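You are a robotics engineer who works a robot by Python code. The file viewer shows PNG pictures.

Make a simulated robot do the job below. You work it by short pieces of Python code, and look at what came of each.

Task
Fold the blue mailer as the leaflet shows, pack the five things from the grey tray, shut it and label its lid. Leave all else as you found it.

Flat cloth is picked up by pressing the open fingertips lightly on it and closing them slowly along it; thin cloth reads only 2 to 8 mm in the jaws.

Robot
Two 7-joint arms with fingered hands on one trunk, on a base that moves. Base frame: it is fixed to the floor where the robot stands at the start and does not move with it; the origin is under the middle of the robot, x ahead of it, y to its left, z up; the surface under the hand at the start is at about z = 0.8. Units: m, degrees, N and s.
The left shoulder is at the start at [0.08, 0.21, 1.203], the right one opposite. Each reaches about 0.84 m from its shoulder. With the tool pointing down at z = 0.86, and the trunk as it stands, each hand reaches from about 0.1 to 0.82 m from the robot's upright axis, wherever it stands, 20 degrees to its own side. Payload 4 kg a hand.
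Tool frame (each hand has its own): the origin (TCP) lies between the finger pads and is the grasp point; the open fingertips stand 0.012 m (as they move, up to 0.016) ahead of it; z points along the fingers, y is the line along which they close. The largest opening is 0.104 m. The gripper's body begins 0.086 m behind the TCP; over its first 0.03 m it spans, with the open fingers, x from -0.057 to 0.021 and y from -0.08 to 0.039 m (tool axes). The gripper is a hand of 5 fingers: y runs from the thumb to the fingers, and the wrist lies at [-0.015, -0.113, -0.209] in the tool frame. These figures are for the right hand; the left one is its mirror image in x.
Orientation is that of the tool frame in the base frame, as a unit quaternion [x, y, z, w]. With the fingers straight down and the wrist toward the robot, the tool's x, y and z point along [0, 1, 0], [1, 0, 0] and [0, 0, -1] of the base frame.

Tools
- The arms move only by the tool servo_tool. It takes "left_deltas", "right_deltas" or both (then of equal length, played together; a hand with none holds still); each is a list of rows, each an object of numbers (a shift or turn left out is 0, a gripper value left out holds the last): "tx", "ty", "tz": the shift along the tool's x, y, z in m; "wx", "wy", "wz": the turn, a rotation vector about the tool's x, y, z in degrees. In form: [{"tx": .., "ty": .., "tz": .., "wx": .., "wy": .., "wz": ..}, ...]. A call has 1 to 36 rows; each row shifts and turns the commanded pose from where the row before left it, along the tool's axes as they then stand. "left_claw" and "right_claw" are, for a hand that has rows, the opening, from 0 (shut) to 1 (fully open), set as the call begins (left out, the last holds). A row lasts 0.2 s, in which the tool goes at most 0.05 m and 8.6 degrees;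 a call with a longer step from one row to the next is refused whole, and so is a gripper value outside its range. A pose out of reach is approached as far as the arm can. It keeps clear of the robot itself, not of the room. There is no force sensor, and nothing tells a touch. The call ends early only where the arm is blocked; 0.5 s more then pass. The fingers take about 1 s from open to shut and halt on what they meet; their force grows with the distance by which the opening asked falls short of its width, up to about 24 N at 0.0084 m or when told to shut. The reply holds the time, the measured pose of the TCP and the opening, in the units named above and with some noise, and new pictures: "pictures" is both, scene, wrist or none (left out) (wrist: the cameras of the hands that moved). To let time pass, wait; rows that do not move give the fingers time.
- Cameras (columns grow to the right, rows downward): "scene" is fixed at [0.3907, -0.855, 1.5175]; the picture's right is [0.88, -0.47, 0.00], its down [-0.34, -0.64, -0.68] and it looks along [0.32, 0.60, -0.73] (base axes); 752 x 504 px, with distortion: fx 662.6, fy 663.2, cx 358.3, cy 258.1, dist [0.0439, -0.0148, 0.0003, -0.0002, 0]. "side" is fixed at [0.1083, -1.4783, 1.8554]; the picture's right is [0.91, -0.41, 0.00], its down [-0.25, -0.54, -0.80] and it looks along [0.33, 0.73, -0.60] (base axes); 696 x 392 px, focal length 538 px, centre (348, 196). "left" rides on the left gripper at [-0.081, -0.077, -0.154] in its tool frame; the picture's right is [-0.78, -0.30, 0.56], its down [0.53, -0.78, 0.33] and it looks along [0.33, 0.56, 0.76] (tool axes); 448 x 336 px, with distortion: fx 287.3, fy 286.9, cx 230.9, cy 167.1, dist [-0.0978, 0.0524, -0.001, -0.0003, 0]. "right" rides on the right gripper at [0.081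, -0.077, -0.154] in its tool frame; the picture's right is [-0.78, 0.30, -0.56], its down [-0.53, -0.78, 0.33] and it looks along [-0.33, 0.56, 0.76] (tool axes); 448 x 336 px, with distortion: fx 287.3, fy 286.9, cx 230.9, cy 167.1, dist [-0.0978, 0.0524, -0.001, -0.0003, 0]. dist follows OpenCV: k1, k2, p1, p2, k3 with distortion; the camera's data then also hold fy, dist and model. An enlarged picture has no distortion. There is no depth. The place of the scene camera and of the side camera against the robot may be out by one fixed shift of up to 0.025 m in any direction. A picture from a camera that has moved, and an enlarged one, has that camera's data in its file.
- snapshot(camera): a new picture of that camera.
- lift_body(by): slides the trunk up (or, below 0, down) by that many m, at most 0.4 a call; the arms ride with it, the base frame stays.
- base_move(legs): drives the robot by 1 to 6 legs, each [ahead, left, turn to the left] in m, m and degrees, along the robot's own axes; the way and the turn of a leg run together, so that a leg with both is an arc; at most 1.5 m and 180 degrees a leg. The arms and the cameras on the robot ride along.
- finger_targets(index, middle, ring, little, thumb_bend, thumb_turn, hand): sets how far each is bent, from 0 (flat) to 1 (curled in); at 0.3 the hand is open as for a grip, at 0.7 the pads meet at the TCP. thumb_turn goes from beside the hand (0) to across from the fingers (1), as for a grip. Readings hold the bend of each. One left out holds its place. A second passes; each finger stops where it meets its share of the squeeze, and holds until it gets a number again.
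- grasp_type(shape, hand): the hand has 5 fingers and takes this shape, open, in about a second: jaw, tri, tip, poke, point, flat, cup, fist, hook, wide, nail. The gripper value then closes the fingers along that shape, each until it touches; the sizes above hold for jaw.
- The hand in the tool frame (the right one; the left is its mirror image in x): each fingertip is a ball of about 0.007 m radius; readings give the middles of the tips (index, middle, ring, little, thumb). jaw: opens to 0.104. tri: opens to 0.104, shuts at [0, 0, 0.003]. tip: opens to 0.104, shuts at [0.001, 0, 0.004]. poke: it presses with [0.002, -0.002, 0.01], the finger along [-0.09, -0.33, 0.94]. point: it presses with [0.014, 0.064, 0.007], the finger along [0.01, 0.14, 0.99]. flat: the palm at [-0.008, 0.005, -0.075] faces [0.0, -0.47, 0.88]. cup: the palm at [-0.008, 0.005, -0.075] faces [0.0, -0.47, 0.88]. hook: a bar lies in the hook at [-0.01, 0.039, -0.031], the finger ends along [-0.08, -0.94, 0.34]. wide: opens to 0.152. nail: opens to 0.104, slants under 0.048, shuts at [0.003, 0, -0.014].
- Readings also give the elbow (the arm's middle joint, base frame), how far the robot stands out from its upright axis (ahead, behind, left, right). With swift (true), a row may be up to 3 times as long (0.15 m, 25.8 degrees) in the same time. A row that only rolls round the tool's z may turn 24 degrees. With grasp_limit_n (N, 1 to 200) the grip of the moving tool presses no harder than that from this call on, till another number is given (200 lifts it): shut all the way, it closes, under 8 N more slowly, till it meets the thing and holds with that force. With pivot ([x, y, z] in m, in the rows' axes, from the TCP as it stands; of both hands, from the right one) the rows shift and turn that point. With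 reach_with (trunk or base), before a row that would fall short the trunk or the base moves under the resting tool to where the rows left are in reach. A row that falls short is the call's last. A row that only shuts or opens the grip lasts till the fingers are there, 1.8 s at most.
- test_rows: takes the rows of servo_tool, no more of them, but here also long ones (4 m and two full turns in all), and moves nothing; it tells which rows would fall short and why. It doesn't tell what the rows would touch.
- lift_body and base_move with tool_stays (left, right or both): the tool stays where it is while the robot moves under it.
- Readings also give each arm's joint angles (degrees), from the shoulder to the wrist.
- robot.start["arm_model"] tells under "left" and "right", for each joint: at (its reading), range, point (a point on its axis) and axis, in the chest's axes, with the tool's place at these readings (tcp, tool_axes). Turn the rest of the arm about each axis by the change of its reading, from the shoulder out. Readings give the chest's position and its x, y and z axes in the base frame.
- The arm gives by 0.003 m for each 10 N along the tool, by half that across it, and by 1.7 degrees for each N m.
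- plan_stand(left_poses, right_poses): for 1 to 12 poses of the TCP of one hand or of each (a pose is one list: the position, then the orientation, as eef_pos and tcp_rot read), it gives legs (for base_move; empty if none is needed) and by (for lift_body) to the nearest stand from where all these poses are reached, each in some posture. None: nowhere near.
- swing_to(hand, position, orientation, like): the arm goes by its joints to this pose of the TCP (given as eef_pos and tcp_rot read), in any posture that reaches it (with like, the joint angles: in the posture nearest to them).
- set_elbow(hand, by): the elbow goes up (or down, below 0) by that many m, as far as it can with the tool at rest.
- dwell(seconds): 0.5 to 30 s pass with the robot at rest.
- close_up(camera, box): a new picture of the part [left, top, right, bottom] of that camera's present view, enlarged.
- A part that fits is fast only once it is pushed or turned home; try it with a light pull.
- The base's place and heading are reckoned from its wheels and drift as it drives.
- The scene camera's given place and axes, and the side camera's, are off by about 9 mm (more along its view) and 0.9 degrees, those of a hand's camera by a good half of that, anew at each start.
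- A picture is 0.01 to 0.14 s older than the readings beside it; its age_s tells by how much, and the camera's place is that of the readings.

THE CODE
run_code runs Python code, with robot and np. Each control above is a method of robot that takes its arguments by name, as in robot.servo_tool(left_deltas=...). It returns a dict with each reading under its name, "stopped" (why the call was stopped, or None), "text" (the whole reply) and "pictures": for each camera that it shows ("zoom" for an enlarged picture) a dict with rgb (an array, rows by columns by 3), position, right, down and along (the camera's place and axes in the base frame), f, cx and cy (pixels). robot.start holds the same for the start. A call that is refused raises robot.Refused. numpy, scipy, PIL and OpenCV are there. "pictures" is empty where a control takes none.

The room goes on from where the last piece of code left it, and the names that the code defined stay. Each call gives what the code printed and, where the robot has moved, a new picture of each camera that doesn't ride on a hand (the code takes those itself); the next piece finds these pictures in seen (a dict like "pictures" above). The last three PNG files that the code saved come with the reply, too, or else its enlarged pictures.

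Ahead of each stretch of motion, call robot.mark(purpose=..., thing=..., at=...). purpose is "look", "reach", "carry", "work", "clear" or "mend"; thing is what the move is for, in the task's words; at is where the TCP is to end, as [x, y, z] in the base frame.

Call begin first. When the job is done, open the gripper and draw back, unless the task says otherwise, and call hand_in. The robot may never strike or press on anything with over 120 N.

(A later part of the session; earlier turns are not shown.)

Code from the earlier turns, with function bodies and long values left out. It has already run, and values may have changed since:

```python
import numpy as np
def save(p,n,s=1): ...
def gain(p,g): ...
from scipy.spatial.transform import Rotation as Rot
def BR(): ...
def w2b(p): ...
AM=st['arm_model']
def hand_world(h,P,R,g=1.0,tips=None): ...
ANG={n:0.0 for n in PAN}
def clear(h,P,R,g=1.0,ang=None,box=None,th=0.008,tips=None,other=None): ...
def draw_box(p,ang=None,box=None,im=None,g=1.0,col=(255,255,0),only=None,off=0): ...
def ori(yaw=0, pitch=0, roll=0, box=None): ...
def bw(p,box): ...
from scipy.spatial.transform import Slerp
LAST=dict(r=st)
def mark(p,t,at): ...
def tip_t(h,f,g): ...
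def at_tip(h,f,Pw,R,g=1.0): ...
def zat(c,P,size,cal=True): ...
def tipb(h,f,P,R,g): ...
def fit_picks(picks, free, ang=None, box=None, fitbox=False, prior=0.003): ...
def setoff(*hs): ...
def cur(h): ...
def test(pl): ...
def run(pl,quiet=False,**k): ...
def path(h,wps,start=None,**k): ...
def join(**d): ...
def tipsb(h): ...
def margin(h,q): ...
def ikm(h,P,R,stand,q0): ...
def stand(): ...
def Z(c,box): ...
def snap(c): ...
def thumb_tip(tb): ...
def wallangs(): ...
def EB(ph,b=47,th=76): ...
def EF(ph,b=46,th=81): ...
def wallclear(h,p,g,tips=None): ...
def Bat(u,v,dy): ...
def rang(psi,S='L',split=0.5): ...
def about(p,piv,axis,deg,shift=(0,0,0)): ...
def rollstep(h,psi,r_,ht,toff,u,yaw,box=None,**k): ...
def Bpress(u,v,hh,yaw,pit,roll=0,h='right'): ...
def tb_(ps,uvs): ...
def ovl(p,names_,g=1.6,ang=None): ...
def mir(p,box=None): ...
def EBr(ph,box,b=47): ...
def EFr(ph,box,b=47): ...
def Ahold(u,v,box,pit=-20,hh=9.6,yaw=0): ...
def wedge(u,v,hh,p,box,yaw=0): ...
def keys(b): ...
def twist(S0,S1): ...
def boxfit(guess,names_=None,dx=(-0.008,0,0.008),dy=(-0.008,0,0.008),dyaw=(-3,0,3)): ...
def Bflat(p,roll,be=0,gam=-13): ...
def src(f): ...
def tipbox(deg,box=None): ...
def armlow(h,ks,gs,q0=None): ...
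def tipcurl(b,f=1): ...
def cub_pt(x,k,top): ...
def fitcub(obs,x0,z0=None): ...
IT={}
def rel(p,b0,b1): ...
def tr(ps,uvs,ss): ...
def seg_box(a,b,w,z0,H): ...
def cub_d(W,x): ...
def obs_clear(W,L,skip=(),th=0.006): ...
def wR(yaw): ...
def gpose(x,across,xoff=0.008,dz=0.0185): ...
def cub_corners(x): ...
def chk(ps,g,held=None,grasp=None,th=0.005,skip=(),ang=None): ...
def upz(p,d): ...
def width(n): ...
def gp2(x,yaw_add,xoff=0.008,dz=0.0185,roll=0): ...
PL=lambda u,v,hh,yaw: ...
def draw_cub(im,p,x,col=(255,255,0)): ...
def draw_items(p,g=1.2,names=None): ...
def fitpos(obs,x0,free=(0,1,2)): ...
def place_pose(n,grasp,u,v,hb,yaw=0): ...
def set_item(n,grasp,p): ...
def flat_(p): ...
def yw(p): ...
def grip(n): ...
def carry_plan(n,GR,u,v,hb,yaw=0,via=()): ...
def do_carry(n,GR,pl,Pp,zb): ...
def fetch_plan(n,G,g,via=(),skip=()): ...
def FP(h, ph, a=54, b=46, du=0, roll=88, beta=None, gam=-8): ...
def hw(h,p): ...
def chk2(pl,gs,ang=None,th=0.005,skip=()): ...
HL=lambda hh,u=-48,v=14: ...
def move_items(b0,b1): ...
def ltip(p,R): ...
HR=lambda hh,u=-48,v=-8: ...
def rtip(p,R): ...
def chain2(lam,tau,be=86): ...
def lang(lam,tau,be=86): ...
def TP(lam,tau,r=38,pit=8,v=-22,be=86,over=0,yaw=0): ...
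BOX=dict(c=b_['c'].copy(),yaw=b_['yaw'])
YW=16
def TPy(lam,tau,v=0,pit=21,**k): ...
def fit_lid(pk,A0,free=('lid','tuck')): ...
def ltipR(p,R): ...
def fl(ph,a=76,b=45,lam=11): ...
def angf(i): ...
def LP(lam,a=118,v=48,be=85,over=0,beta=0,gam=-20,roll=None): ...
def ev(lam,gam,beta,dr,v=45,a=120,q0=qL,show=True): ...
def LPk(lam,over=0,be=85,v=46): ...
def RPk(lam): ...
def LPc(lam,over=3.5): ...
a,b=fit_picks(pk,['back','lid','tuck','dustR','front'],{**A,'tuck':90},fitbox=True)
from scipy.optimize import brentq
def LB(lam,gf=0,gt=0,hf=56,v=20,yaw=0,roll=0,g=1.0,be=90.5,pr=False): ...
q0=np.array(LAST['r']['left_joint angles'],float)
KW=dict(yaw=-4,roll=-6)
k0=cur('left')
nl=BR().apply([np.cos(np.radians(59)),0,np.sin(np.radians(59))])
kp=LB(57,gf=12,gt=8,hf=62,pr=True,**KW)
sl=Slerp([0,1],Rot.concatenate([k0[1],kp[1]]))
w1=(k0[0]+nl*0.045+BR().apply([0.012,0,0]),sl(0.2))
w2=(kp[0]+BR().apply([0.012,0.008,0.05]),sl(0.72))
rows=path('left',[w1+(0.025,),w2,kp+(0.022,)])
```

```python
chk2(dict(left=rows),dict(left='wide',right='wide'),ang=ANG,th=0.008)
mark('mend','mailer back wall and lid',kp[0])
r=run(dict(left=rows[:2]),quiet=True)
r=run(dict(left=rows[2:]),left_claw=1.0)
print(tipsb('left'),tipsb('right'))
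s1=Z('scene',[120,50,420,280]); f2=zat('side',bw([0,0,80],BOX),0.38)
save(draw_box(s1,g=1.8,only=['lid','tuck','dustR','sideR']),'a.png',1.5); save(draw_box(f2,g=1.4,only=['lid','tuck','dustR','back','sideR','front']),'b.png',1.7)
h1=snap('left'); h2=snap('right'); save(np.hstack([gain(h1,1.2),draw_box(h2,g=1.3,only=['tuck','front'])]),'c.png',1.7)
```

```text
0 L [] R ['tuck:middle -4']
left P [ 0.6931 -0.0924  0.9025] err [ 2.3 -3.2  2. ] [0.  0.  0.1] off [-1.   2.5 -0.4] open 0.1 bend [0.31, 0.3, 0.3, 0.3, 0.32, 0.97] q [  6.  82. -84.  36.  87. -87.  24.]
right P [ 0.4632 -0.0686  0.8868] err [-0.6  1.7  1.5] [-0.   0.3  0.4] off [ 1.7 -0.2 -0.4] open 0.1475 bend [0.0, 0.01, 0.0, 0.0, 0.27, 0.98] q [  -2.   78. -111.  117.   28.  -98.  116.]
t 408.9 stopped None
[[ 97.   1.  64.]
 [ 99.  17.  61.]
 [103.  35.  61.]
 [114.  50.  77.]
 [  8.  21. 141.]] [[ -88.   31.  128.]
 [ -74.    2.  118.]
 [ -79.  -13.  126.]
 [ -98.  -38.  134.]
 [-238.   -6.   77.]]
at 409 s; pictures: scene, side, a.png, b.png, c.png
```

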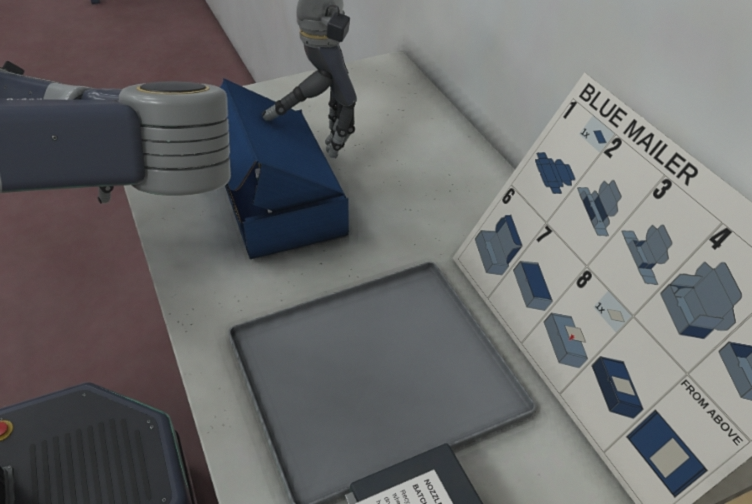

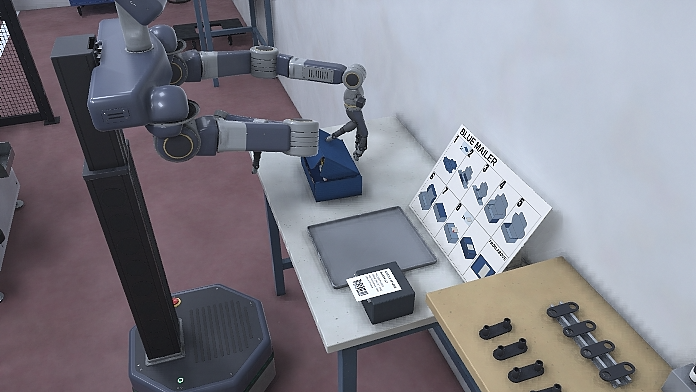

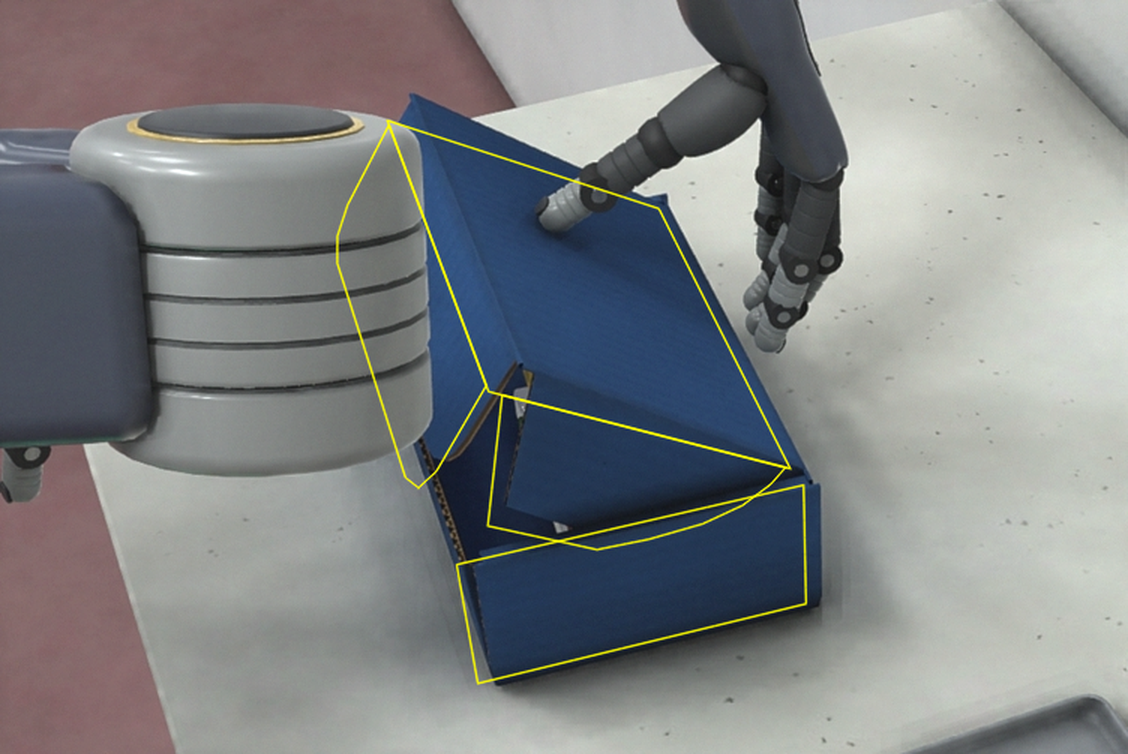

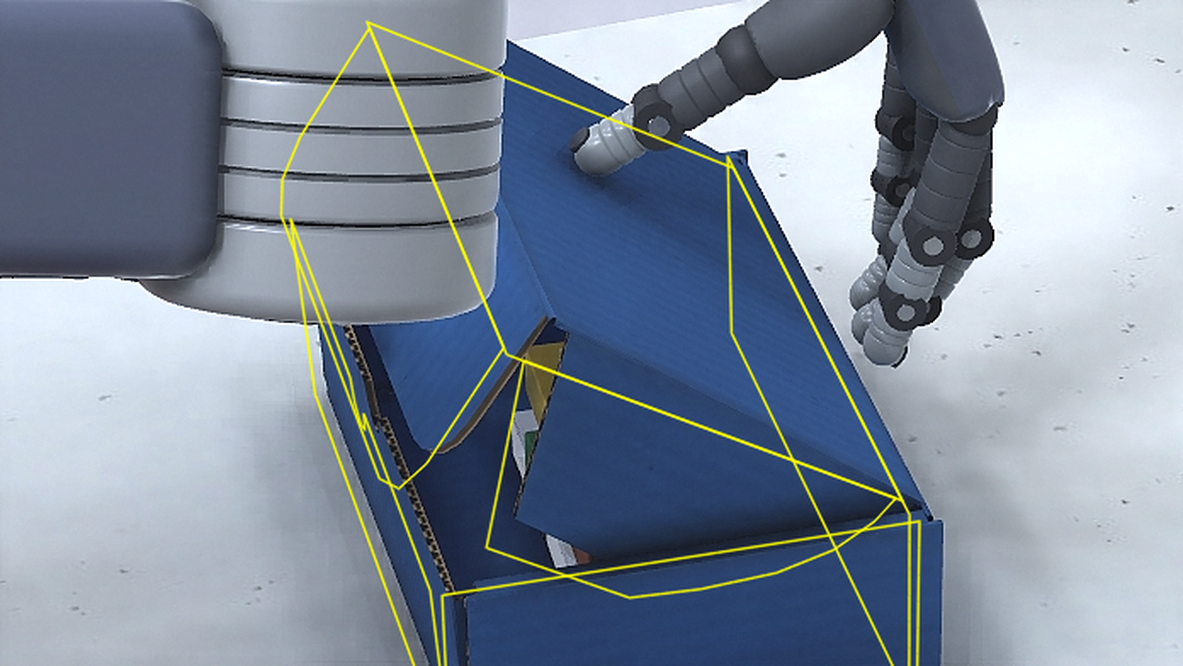

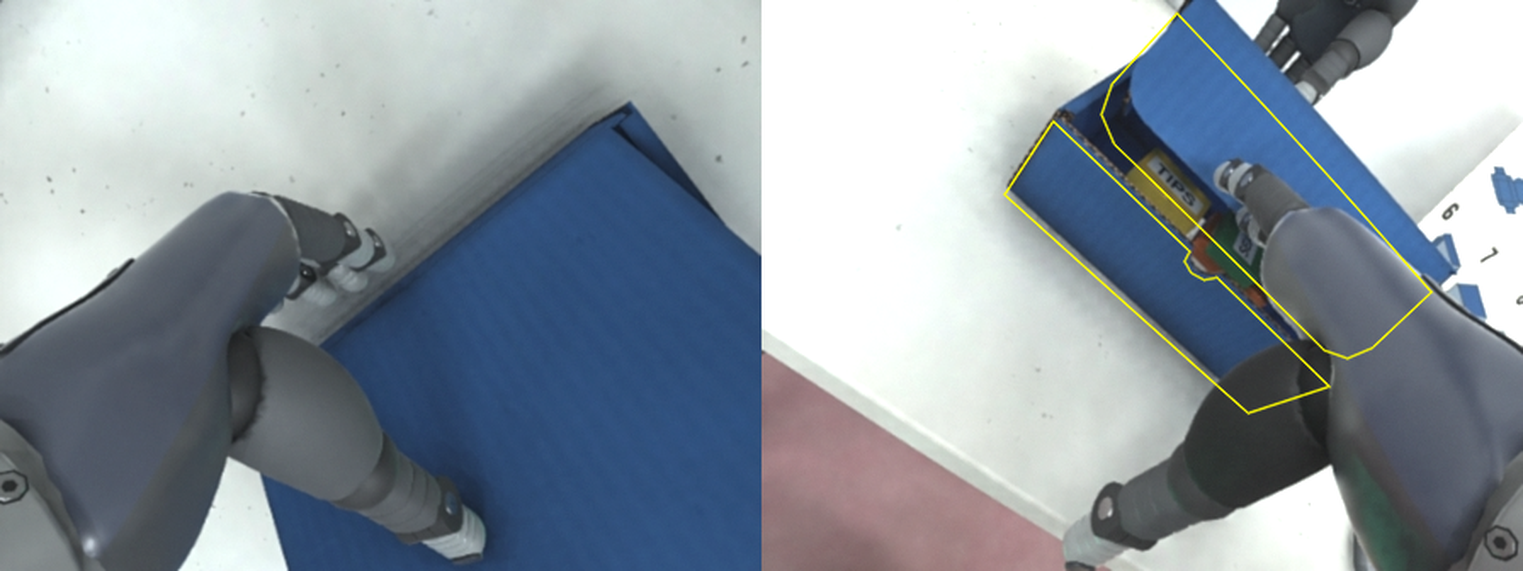

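```python
k=1.7; q=1.5
pk=[(f2,(553/k,318/k),'lid',(290,-104),None),(f2,(514/k,516/k),'dustR',(262,-167),None),
    (f2,(942/k,521/k),'sideR',(75.5,-186.5),None),(f2,(466/k,599/k),'sideR',(-75.5,-186.5),None),(f2,(746/k,151/k),'sideL',(75.5,186.5),None),
    (s1,(819/q,485/q),'sideR',(75.5,-186.5),None),(s1,(474/q,567/q),'sideR',(-75.5,-186.5),None),(s1,(497/q,686/q),'sideR',(-75.5,-115.5),None),(s1,(820/q,605/q),'sideR',(75.5,-115.5),None),
    (s1,(521/q,364/q),'lid',(290,-104),None),(s1,(412/q,93/q),'lid',(290,104),None),(s1,(666/q,196/q),'sideL',(75.5,186.5),None),
    (f2,(395/k,385/k),'tuck',(355,-80),(355,80)),(f2,(375/k,335/k),'tuck',(355,-80),(355,80)),
    (h2,(1180/k-448,163/k),'tuck',(355,-80),(355,80)),
    (h2,(1004/k-448,185/k),'sideL',(-75.5,115.5),None),(h1,(631/k,102/k),'sideR',(75.5,-186.5),None),
    (h2,(1150/k-448,204/k),'front',(-145.5,-100),(-145.5,100)),(f2,(425/k,520/k),'front',(-145.5,-100),(-145.5,100))]
a,b=fit_picks(pk,['back','lid','tuck','dustR','front'],{**ANG,'lid':51},fitbox=True); lam=a['lid']+a['back']-90; print(lam)
ANG.update(a); BOX.update(b)
print(tipsb('left'),tipsb('right'))
H,C,d,n=chain2(lam,a['tuck'],a['back'])
for t in tipsb('right')[:4]: print('r %.1f n %.1f'%((t[[0,2]]-C)@d,(t[[0,2]]-C)@n))
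hz=Z('right',[200,50,360,180]); save(draw_box(hz,g=1.5,only=['tuck','front']),'a.png',2.2)
save(draw_box(f2,g=1.4,only=['lid','tuck','dustR','back','sideR','front']),'b.png',1.7)
```

```text
{'back': 90.9, 'lid': 52.4, 'tuck': 90.9, 'dustR': 88.1, 'front': 86.3} res [ 0.  -0.1 -0.2 -0.6  0.1 -0.2 -0.1  0.1  0.1 -0.   0.5  0.7  0.4 -0.3 -0.2  0.3  0.2  0.4  0.1  0.6  0.7 -0.9  1.2  0.9  0.7  0.5  0.8  0.1 -0.1
 -0.  -0.2 -0.4 -0.8  0.9 -0.2  0.2 -0.1 -0.1 -0.9 -1.1 -3.1 -1.3 -0.2  1.1 -0.3 -0.1  0. ] {'c': array([ 0.642 , -0.1005,  0.8   ]), 'yaw': np.float64(-8.517627859742538)}
53.22561663187946
[[ 91.   2.  64.]
 [ 93.  19.  61.]
 [ 97.  36.  61.]
 [108.  52.  77.]
 [  2.  23. 141.]] [[ -94.   34.  128.]
 [ -80.    5.  118.]
 [ -85.  -10.  126.]
 [-104.  -35.  134.]
 [-245.   -2.   77.]]
r 55.2 n 23.2
r 55.1 n 6.0
r 51.5 n 14.8
r 56.2 n 34.9
at 409 s; pictures: a.png, b.png
```

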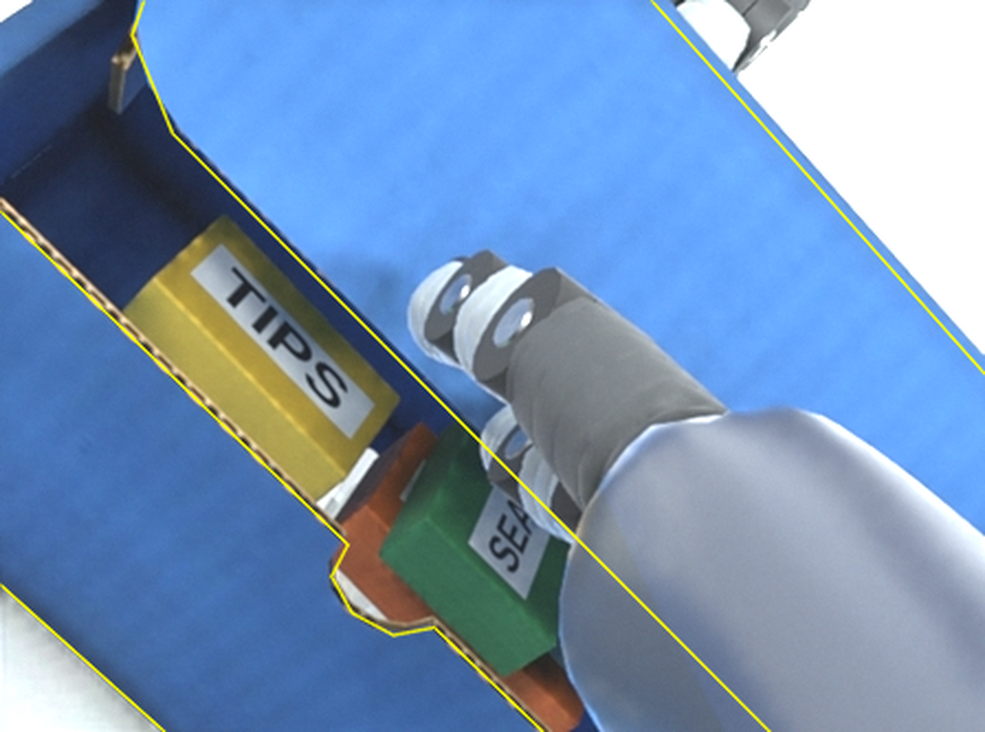

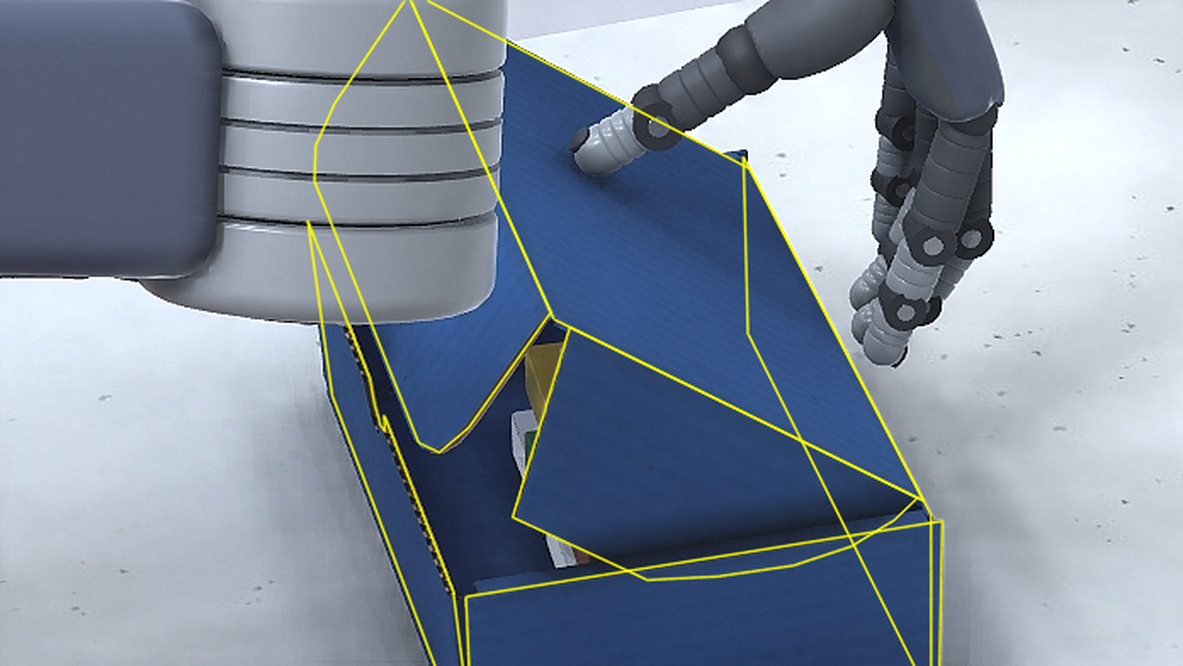

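```python
setoff('left'); YW=10; KW=dict(yaw=2,roll=-5,be=90.9)
RT=lambda lam,tau,r,over=2,pit=9: TPy(lam,tau,v=10,pit=pit,r=r,be=90.9,over=over)
L=[LB(54,gf=3,gt=1,hf=60,**KW),LB(56,gf=-1,gt=0,hf=58,**KW),LB(58,gf=-2,gt=0,hf=58,**KW),LB(59,gf=-2,gt=0,hf=58,**KW),LB(59.5,gf=-2,gt=0,hf=58,**KW),LB(60,gf=-2,gt=0,hf=58,pr=True,**KW)]
k0=cur('right'); k1=RT(60,106,38); sl=Slerp([0,1],Rot.concatenate([k0[1],k1[1]]))
Rr=[(k0[0]+(k1[0]-k0[0])*s,sl(s)) for s in(0,0,0.15,0.45,0.75,1)]
print([tipb('right','middle',*x,'flat') for x in Rr])
pl=dict(left=L,right=Rr); chk2(pl,dict(left=1.0,right='wide'),ang={**ANG,**lang(60,106,90.9)},th=0.003)
if test(pl):
    mark('work','mailer lid and tuck',L[-1][0])
    r=run(pl)
    print(tipsb('left'),tipsb('right'))
    A={**ANG,**lang(60,106,90.9)}
    s1=Z('scene',[120,50,420,280]); f2=zat('side',bw([0,0,80],BOX),0.38)
    save(gain(s1,1.8),'a.png',1.5); save(draw_box(f2,A,g=1.4,only=['lid','tuck','dustR','back','sideR','front']),'b.png',1.7)
    h1=snap('left'); h2=snap('right'); save(np.hstack([gain(h1,1.2),draw_box(h2,A,g=1.3,only=['tuck','front'])]),'c.png',1.7)
```

```text
pitch -38.7 thumb [-11.  13. 131.] a 102 [array([80.,  3., 58.]), array([80., 20., 55.]), array([82., 37., 56.])]
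[array([-80.,  11., 121.]), array([-80.,  11., 121.]), array([-78.,  11., 120.]), array([-74.,  10., 116.]), array([-71.,  10., 113.]), array([-68.,  10., 110.])]
  1 L ['back:index -1'] R []
  2 L ['back:index -2'] R []
  3 L ['back:index -2', 'lid:thumb 2'] R []
  4 L ['back:index -2', 'lid:thumb 1'] R ['tuck:middle_nail -1']
  5 L ['back:index -2', 'lid:thumb 0'] R ['tuck:middle -3']
test: 6 rows; every row is in reach
left P [ 0.6817 -0.0955  0.8945] err [ 1.9 -0.6 -1.5] [ 0.2  0.1 -0.1] off [ 1.3 -0.7  1.6] open 0.0959 bend [0.3, 0.3, 0.3, 0.3, 0.34, 0.98] q [  9.  81. -84.  44.  85. -86.  35.]
right P [ 0.4721 -0.072   0.8754] err [-2.8  0.7  0.9] [-0.3  0.2  0.1] off [ 1.7 -0.2 -0.4] open 0.1475 bend [0.0, 0.0, 0.0, 0.0, 0.27, 0.98] q [  -1.   78. -112.  115.   28.  -96.  116.]
t 410.7 stopped None
[[ 83.   2.  56.]
 [ 82.  19.  53.]
 [ 84.  37.  54.]
 [ 94.  54.  71.]
 [ -9.  13. 131.]] [[ -85.   31.  115.]
 [ -68.   20.  118.]
 [ -76.  -13.  114.]
 [ -95.  -37.  123.]
 [-235.   -4.   66.]]
at 414 s; pictures: scene, side, a.png, b.png, c.png
```

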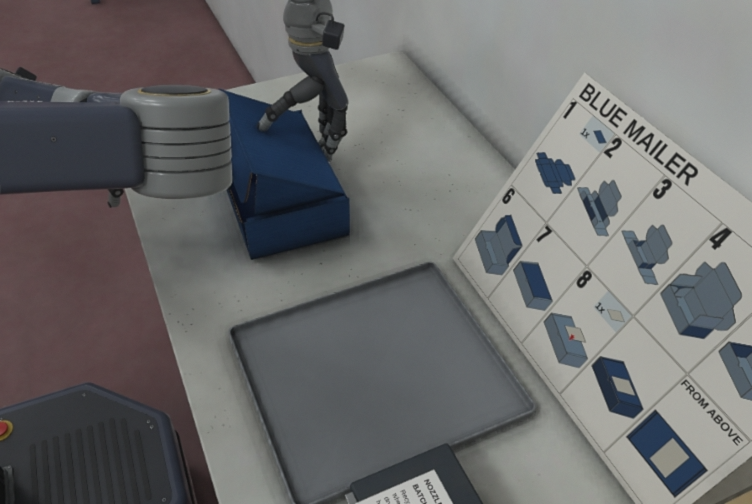

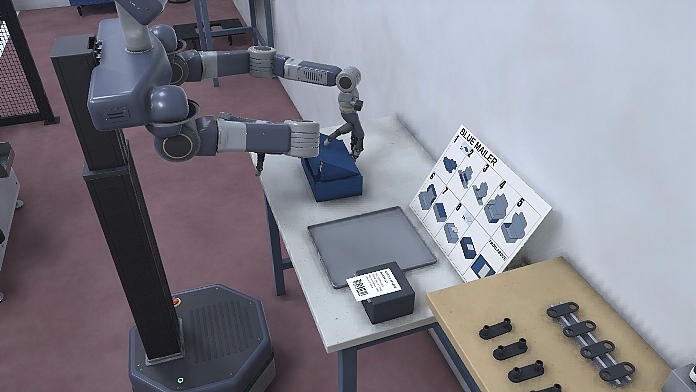

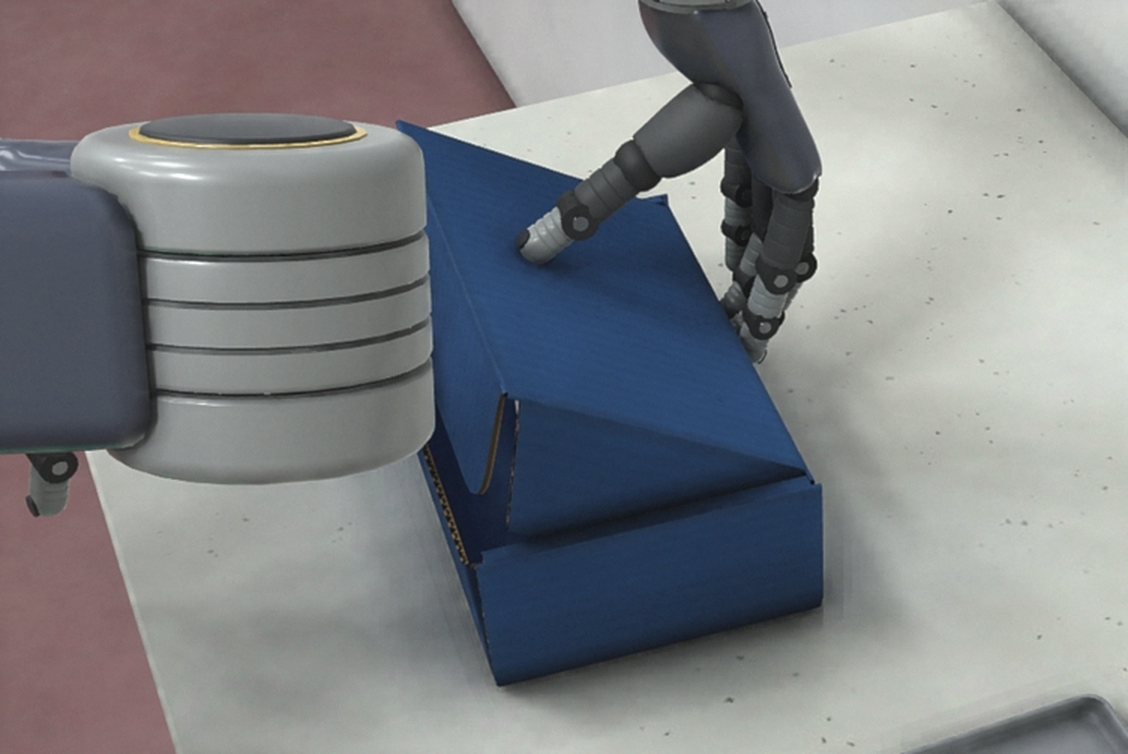

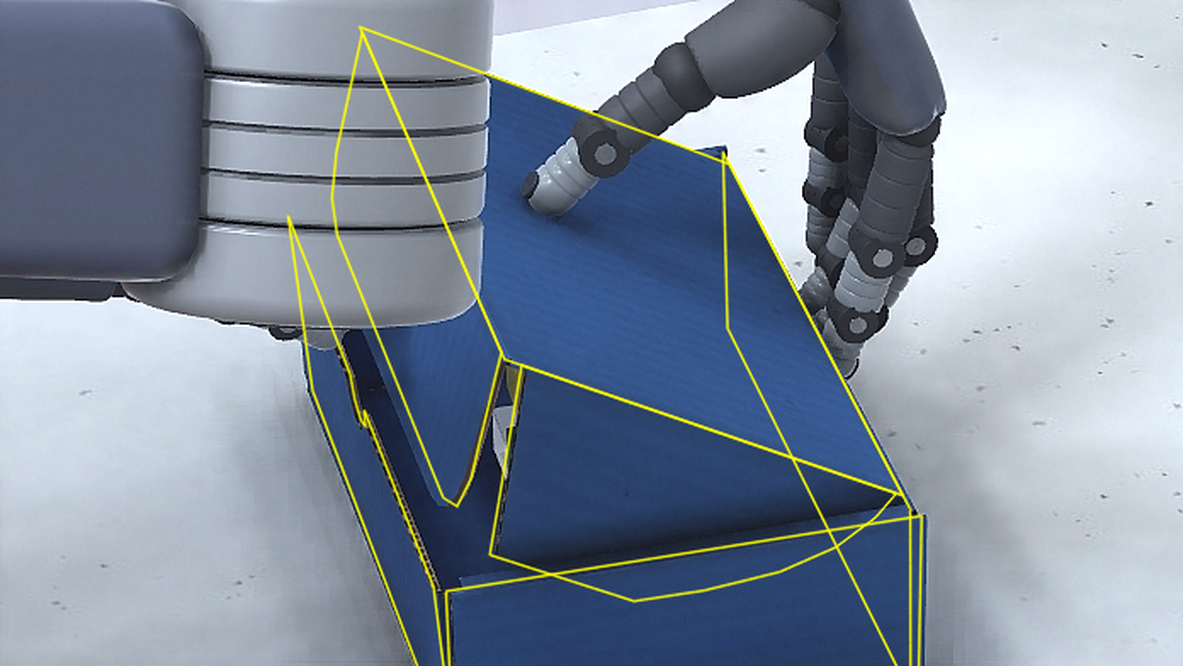

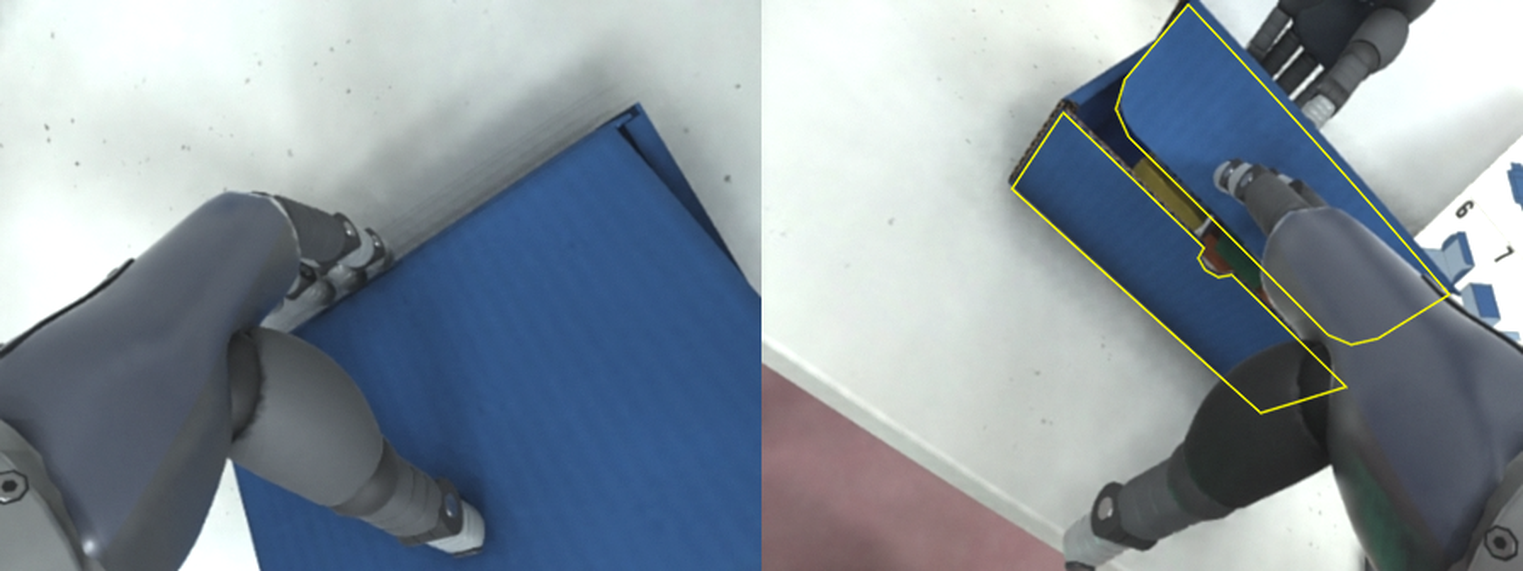

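```python
ls=[62,64.5,67,69.5,72]
pl=dict(left=[LB(l,gf=-2,gt=-0.5,hf=58,**KW) for l in ls],right=[RT(l,t,r_,over=2.5,pit=8.5) for l,t,r_ in zip(ls,[106,105.5,105,103.5,102],[37,35,33,31,29])])
print([tipb('right','middle',*x,'flat') for x in pl['right']])
chk2(pl,dict(left=1.0,right='wide'),ang=lambda i:{**ANG,**lang(ls[i],104,90.9)},th=0.005)
if test(pl):
    mark('work','mailer lid and tuck',pl['left'][-1][0])
    r=run(pl)
    print(tipsb('left'),tipsb('right'))
    A={**ANG,**lang(72,102,90.9)}
    s1=Z('scene',[120,50,420,280]); f2=zat('side',bw([0,0,80],BOX),0.38)
    save(gain(s1,1.8),'a.png',1.5); save(draw_box(f2,A,g=1.4,only=['lid','tuck','dustR','back','sideR','front']),'b.png',1.7)
    h1=snap('left'); h2=snap('right'); save(np.hstack([gain(h1,1.2),gain(h2,1.3)]),'c.png',1.7)
```

```text
[array([-68.,  10., 106.]), array([-70.,  10., 101.]), array([-71.,  10.,  97.]), array([-72.,  10.,  93.]), array([-74.,  10.,  89.])]
  0 L ['back:index -2', 'lid:thumb -0'] R ['tuck:middle -4']
  3 L ['back:index -2', 'lid:thumb -0'] R ['tuck:middle -3']
  4 L ['back:index -2', 'lid:thumb -0'] R ['tuck:middle -2']
test: 5 rows; every row is in reach
left P [ 0.6756 -0.0939  0.8858] err [ 2.5  1.  -1.4] [-0.  -0.6 -0.1] off [ 1.3 -0.7  1.6] open 0.0919 bend [0.34, 0.3, 0.3, 0.3, 0.38, 0.97] q [ 18.  81. -89.  64.  78. -76.  47.]
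right P [ 0.4677 -0.072   0.8568] err [-1.1 -0.1  1.9] [0.2 0.1 0.5] off [ 1.7 -0.2 -0.4] open 0.1475 bend [0.0, 0.04, 0.0, 0.0, 0.27, 0.98] q [  -1.   76. -115.  114.   25.  -94.  118.]
t 418.1 stopped None
[[ 79.   5.  58.]
 [ 83.  21.  54.]
 [ 85.  39.  56.]
 [ 90.  56.  74.]
 [-18.  11. 110.]] [[ -89.   31.   96.]
 [ -80.   12.   84.]
 [ -80.  -13.   95.]
 [ -98.  -38.  103.]
 [-240.   -5.   48.]]
at 422 s; pictures: scene, side, a.png, b.png, c.png
```

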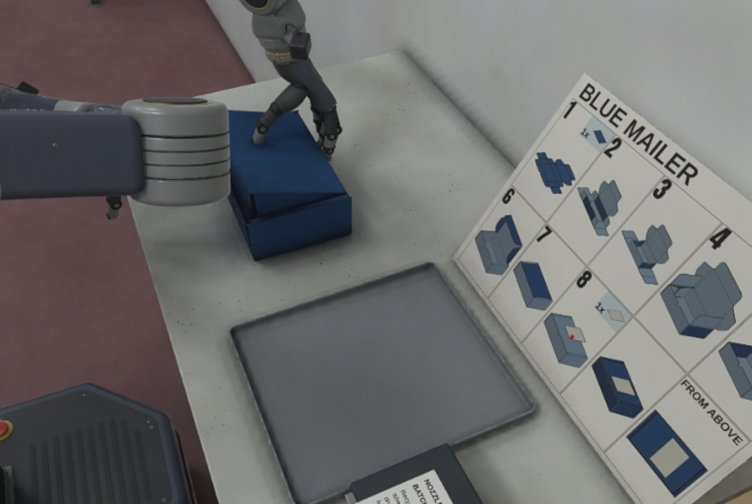

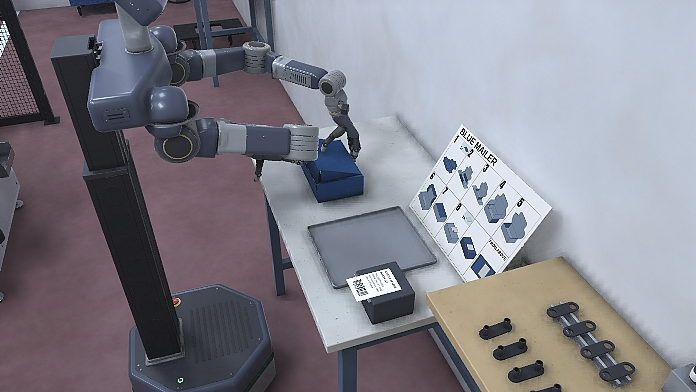

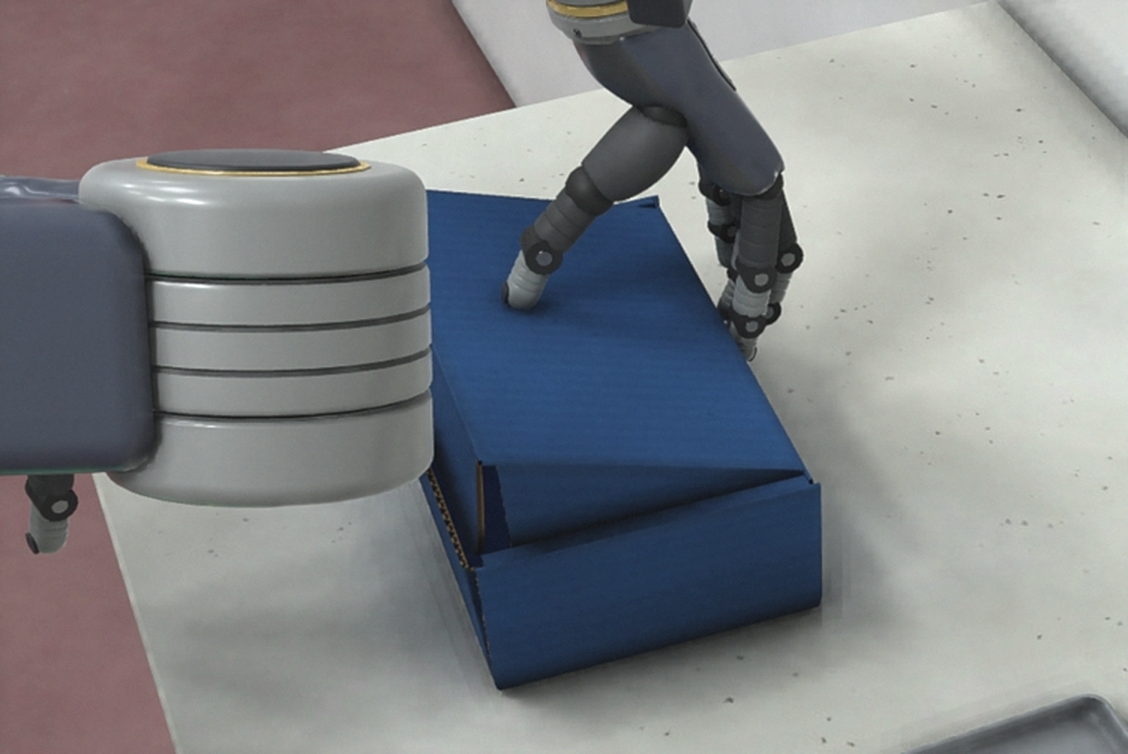

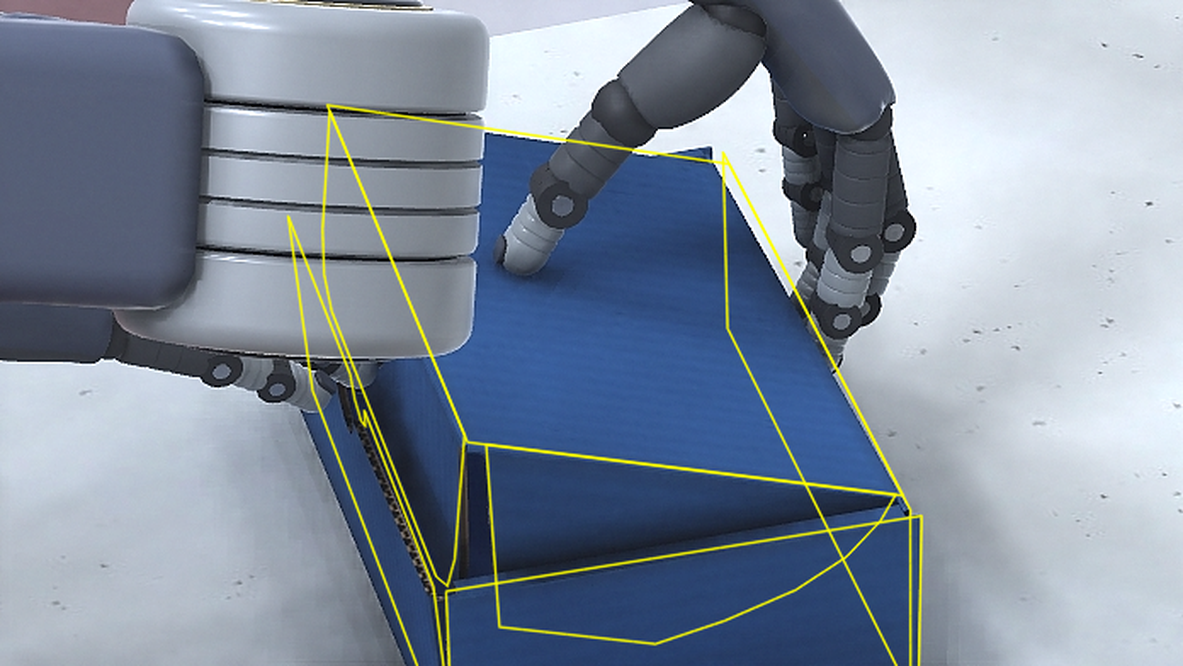

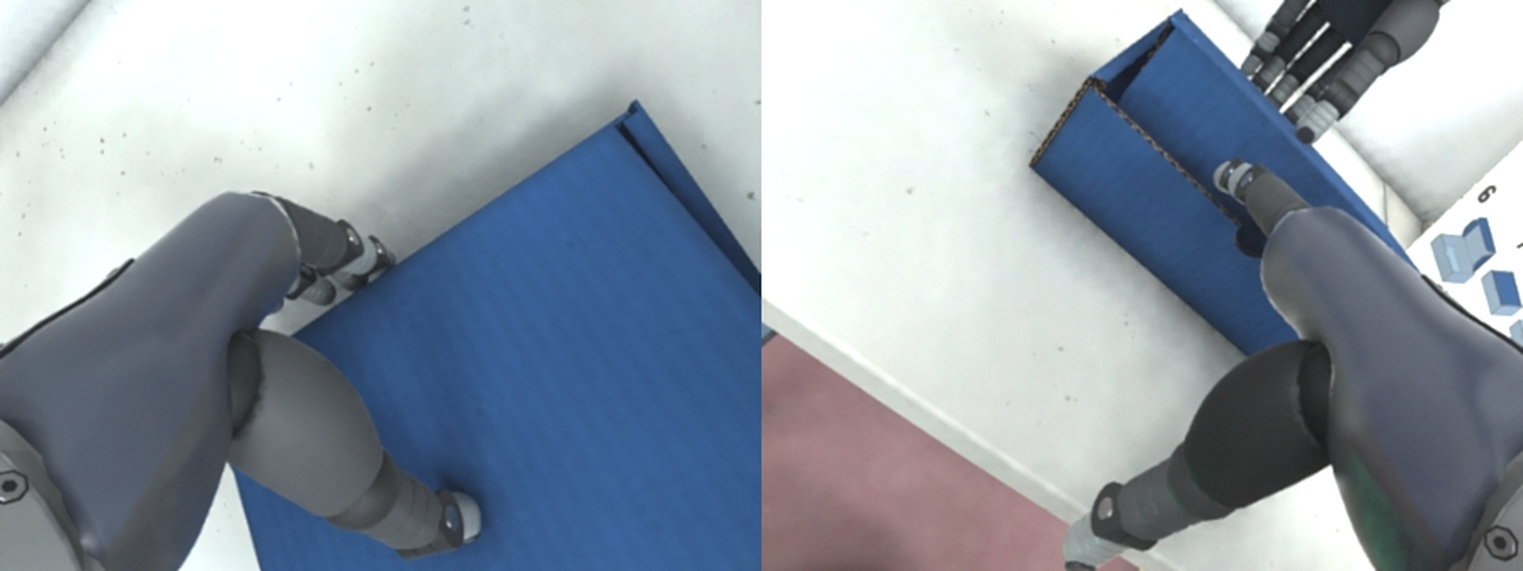

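```python
ls=[72,74,78,82,86,89.5,92]
L=[LB(l,gf=g_,gt=-1.5,hf=h_,**KW) for l,g_,h_ in zip(ls,[-2,-1,0,1,2,2,2],[58,56,51,46,41,37,35])]
print([ (tipb('left','thumb',*x,1.0),tipb('left','index',*x,1.0)) for x in L])
k0=cur('right'); Rr=[(k0[0]+BR().apply(np.array(d)/1000),k0[1]) for d in([-12,0,3],[-24,-2,9],[-32,-5,18],[-36,-8,27],[-37,-10,33])]
pl=join(left=L,right=Rr)
chk2(pl,dict(left=1.0,right='wide'),ang=lambda i:{**ANG,**lang(ls[i],92,90.9)},th=0.005)
if test(pl):
    mark('work','mailer lid',pl['left'][-1][0])
    r=run(pl)
    print(tipsb('left'),tipsb('right'))
    A={**ANG,**lang(90,90,90.9)}
    s1=Z('scene',[150,70,400,280]); f2=zat('side',bw([0,0,60],BOX),0.36)
    save(gain(s1,1.8),'a.png',1.5); save(gain(f2,1.4),'b.png',1.7)
    h1=snap('left'); h2=snap('right'); save(np.hstack([gain(h1,1.2),gain(h2,1.3)]),'c.png',1.7)
```

```text
[(array([-24.,  10., 112.]), array([80.,  3., 58.])), (array([-24.,  10., 108.]), array([81.,  3., 56.])), (array([-24.,  10., 101.]), array([82.,  3., 51.])), (array([-24.,  10.,  94.]), array([83.,  3., 46.])), (array([-24.,  10.,  87.]), array([84.,  3., 41.])), (array([-24.,   9.,  81.]), array([84.,  3., 37.])), (array([-25.,   9.,  76.]), array([84.,  3., 35.]))]
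  0 L ['back:index -2', 'lid:thumb -1'] R ['tuck:middle_nail 3']
  1 L ['back:index -1', 'lid:thumb -1'] R []
  2 L ['back:index 0', 'lid:thumb -1'] R []
  3 L ['back:index 1', 'lid:thumb -1'] R []
  4 L ['back:index 2', 'lid:thumb -1'] R []
  6 L ['back:little 1', 'lid:thumb -1'] R []
test: 7 rows; every row is in reach
left P [ 0.6724 -0.0946  0.8588] err [-1.7  1.1  1. ] [0.1 0.3 0. ] off [ 1.3 -0.7  1.6] open 0.0957 bend [0.31, 0.3, 0.3, 0.3, 0.35, 0.97] q [ 20.  78. -92.  70.  69. -70.  54.]
right P [ 0.428  -0.0778  0.8882] err [-2.8 -1.5  0.3] [0.2 0.6 0.4] off [ 1.7 -0.2 -0.4] open 0.1475 bend [0.0, 0.0, 0.0, 0.0, 0.27, 0.98] q [  -3.   77. -111.  122.   29. -104.  120.]
t 425.9 stopped None
[[ 81.   5.  36.]
 [ 83.  21.  33.]
 [ 84.  39.  35.]
 [ 88.  55.  53.]
 [-26.   9.  78.]] [[-127.   19.  127.]
 [-112.   -1.  122.]
 [-118.  -25.  125.]
 [-136.  -50.  134.]
 [-278.  -16.   80.]]
at 430 s; pictures: scene, side, a.png, b.png, c.png
```

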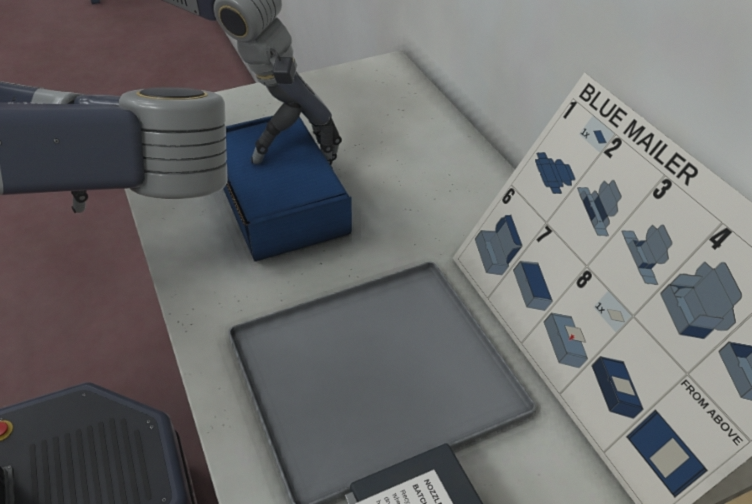

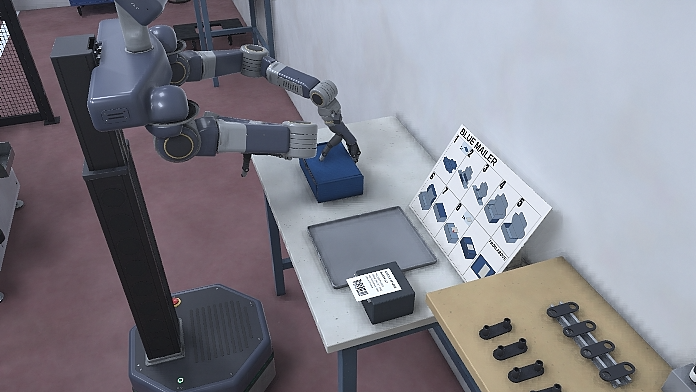

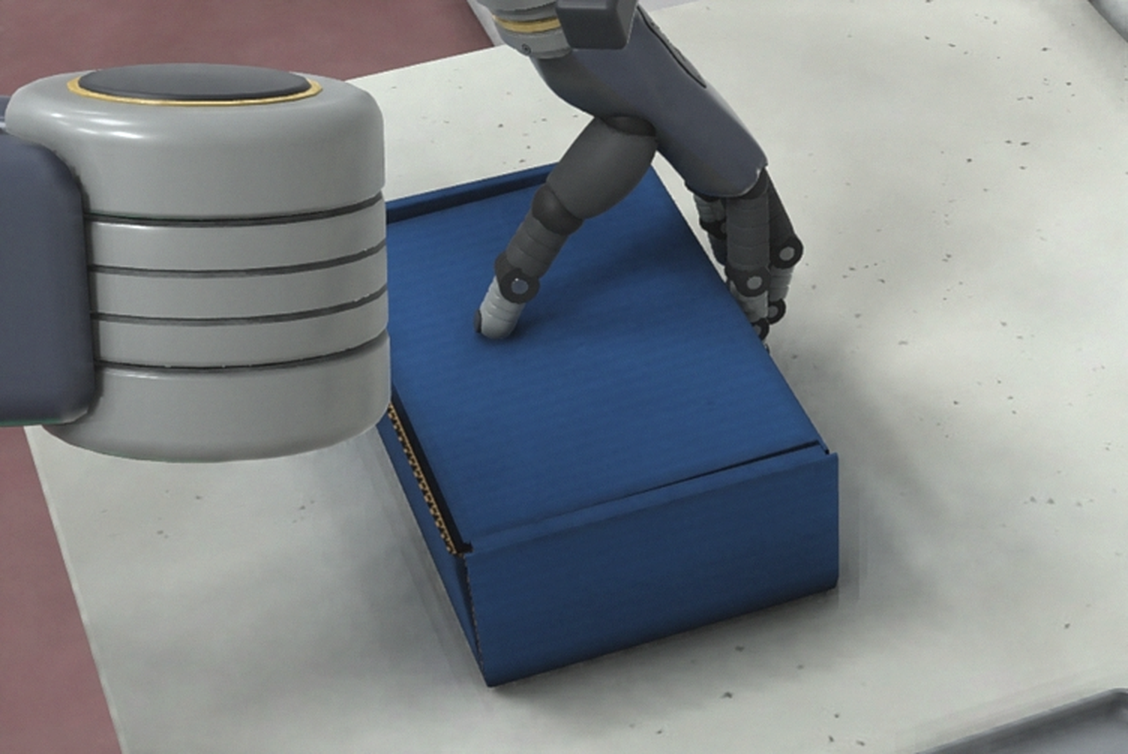

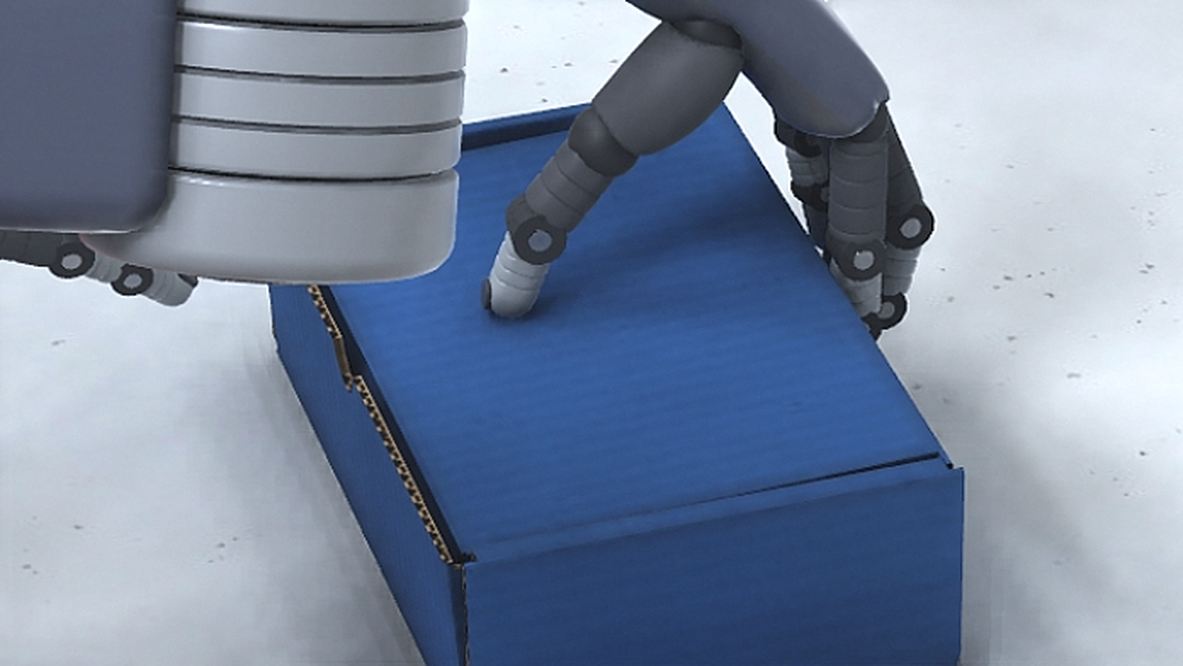

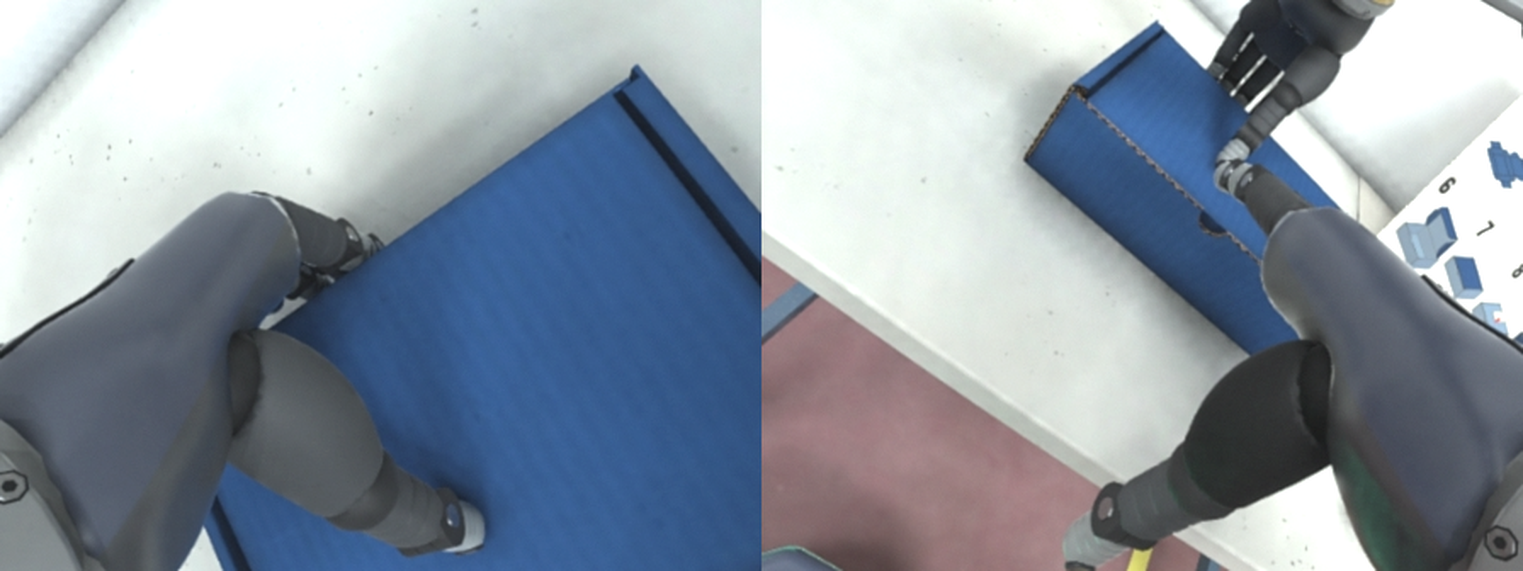

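```python
l1=Z('scene',[530,280,752,504]); save(gain(l1,1.4),'a.png',1.8)
l2=zat('side',[0.53,-0.66,0.86],0.30); save(gain(l2,1.0),'b.png',1.8)
l3=Z('scene',[320,430,500,504]); save(gain(l3,1.5),'c.png',1.6)
```

```text
at 434 s; pictures: a.png, b.png, c.png
```

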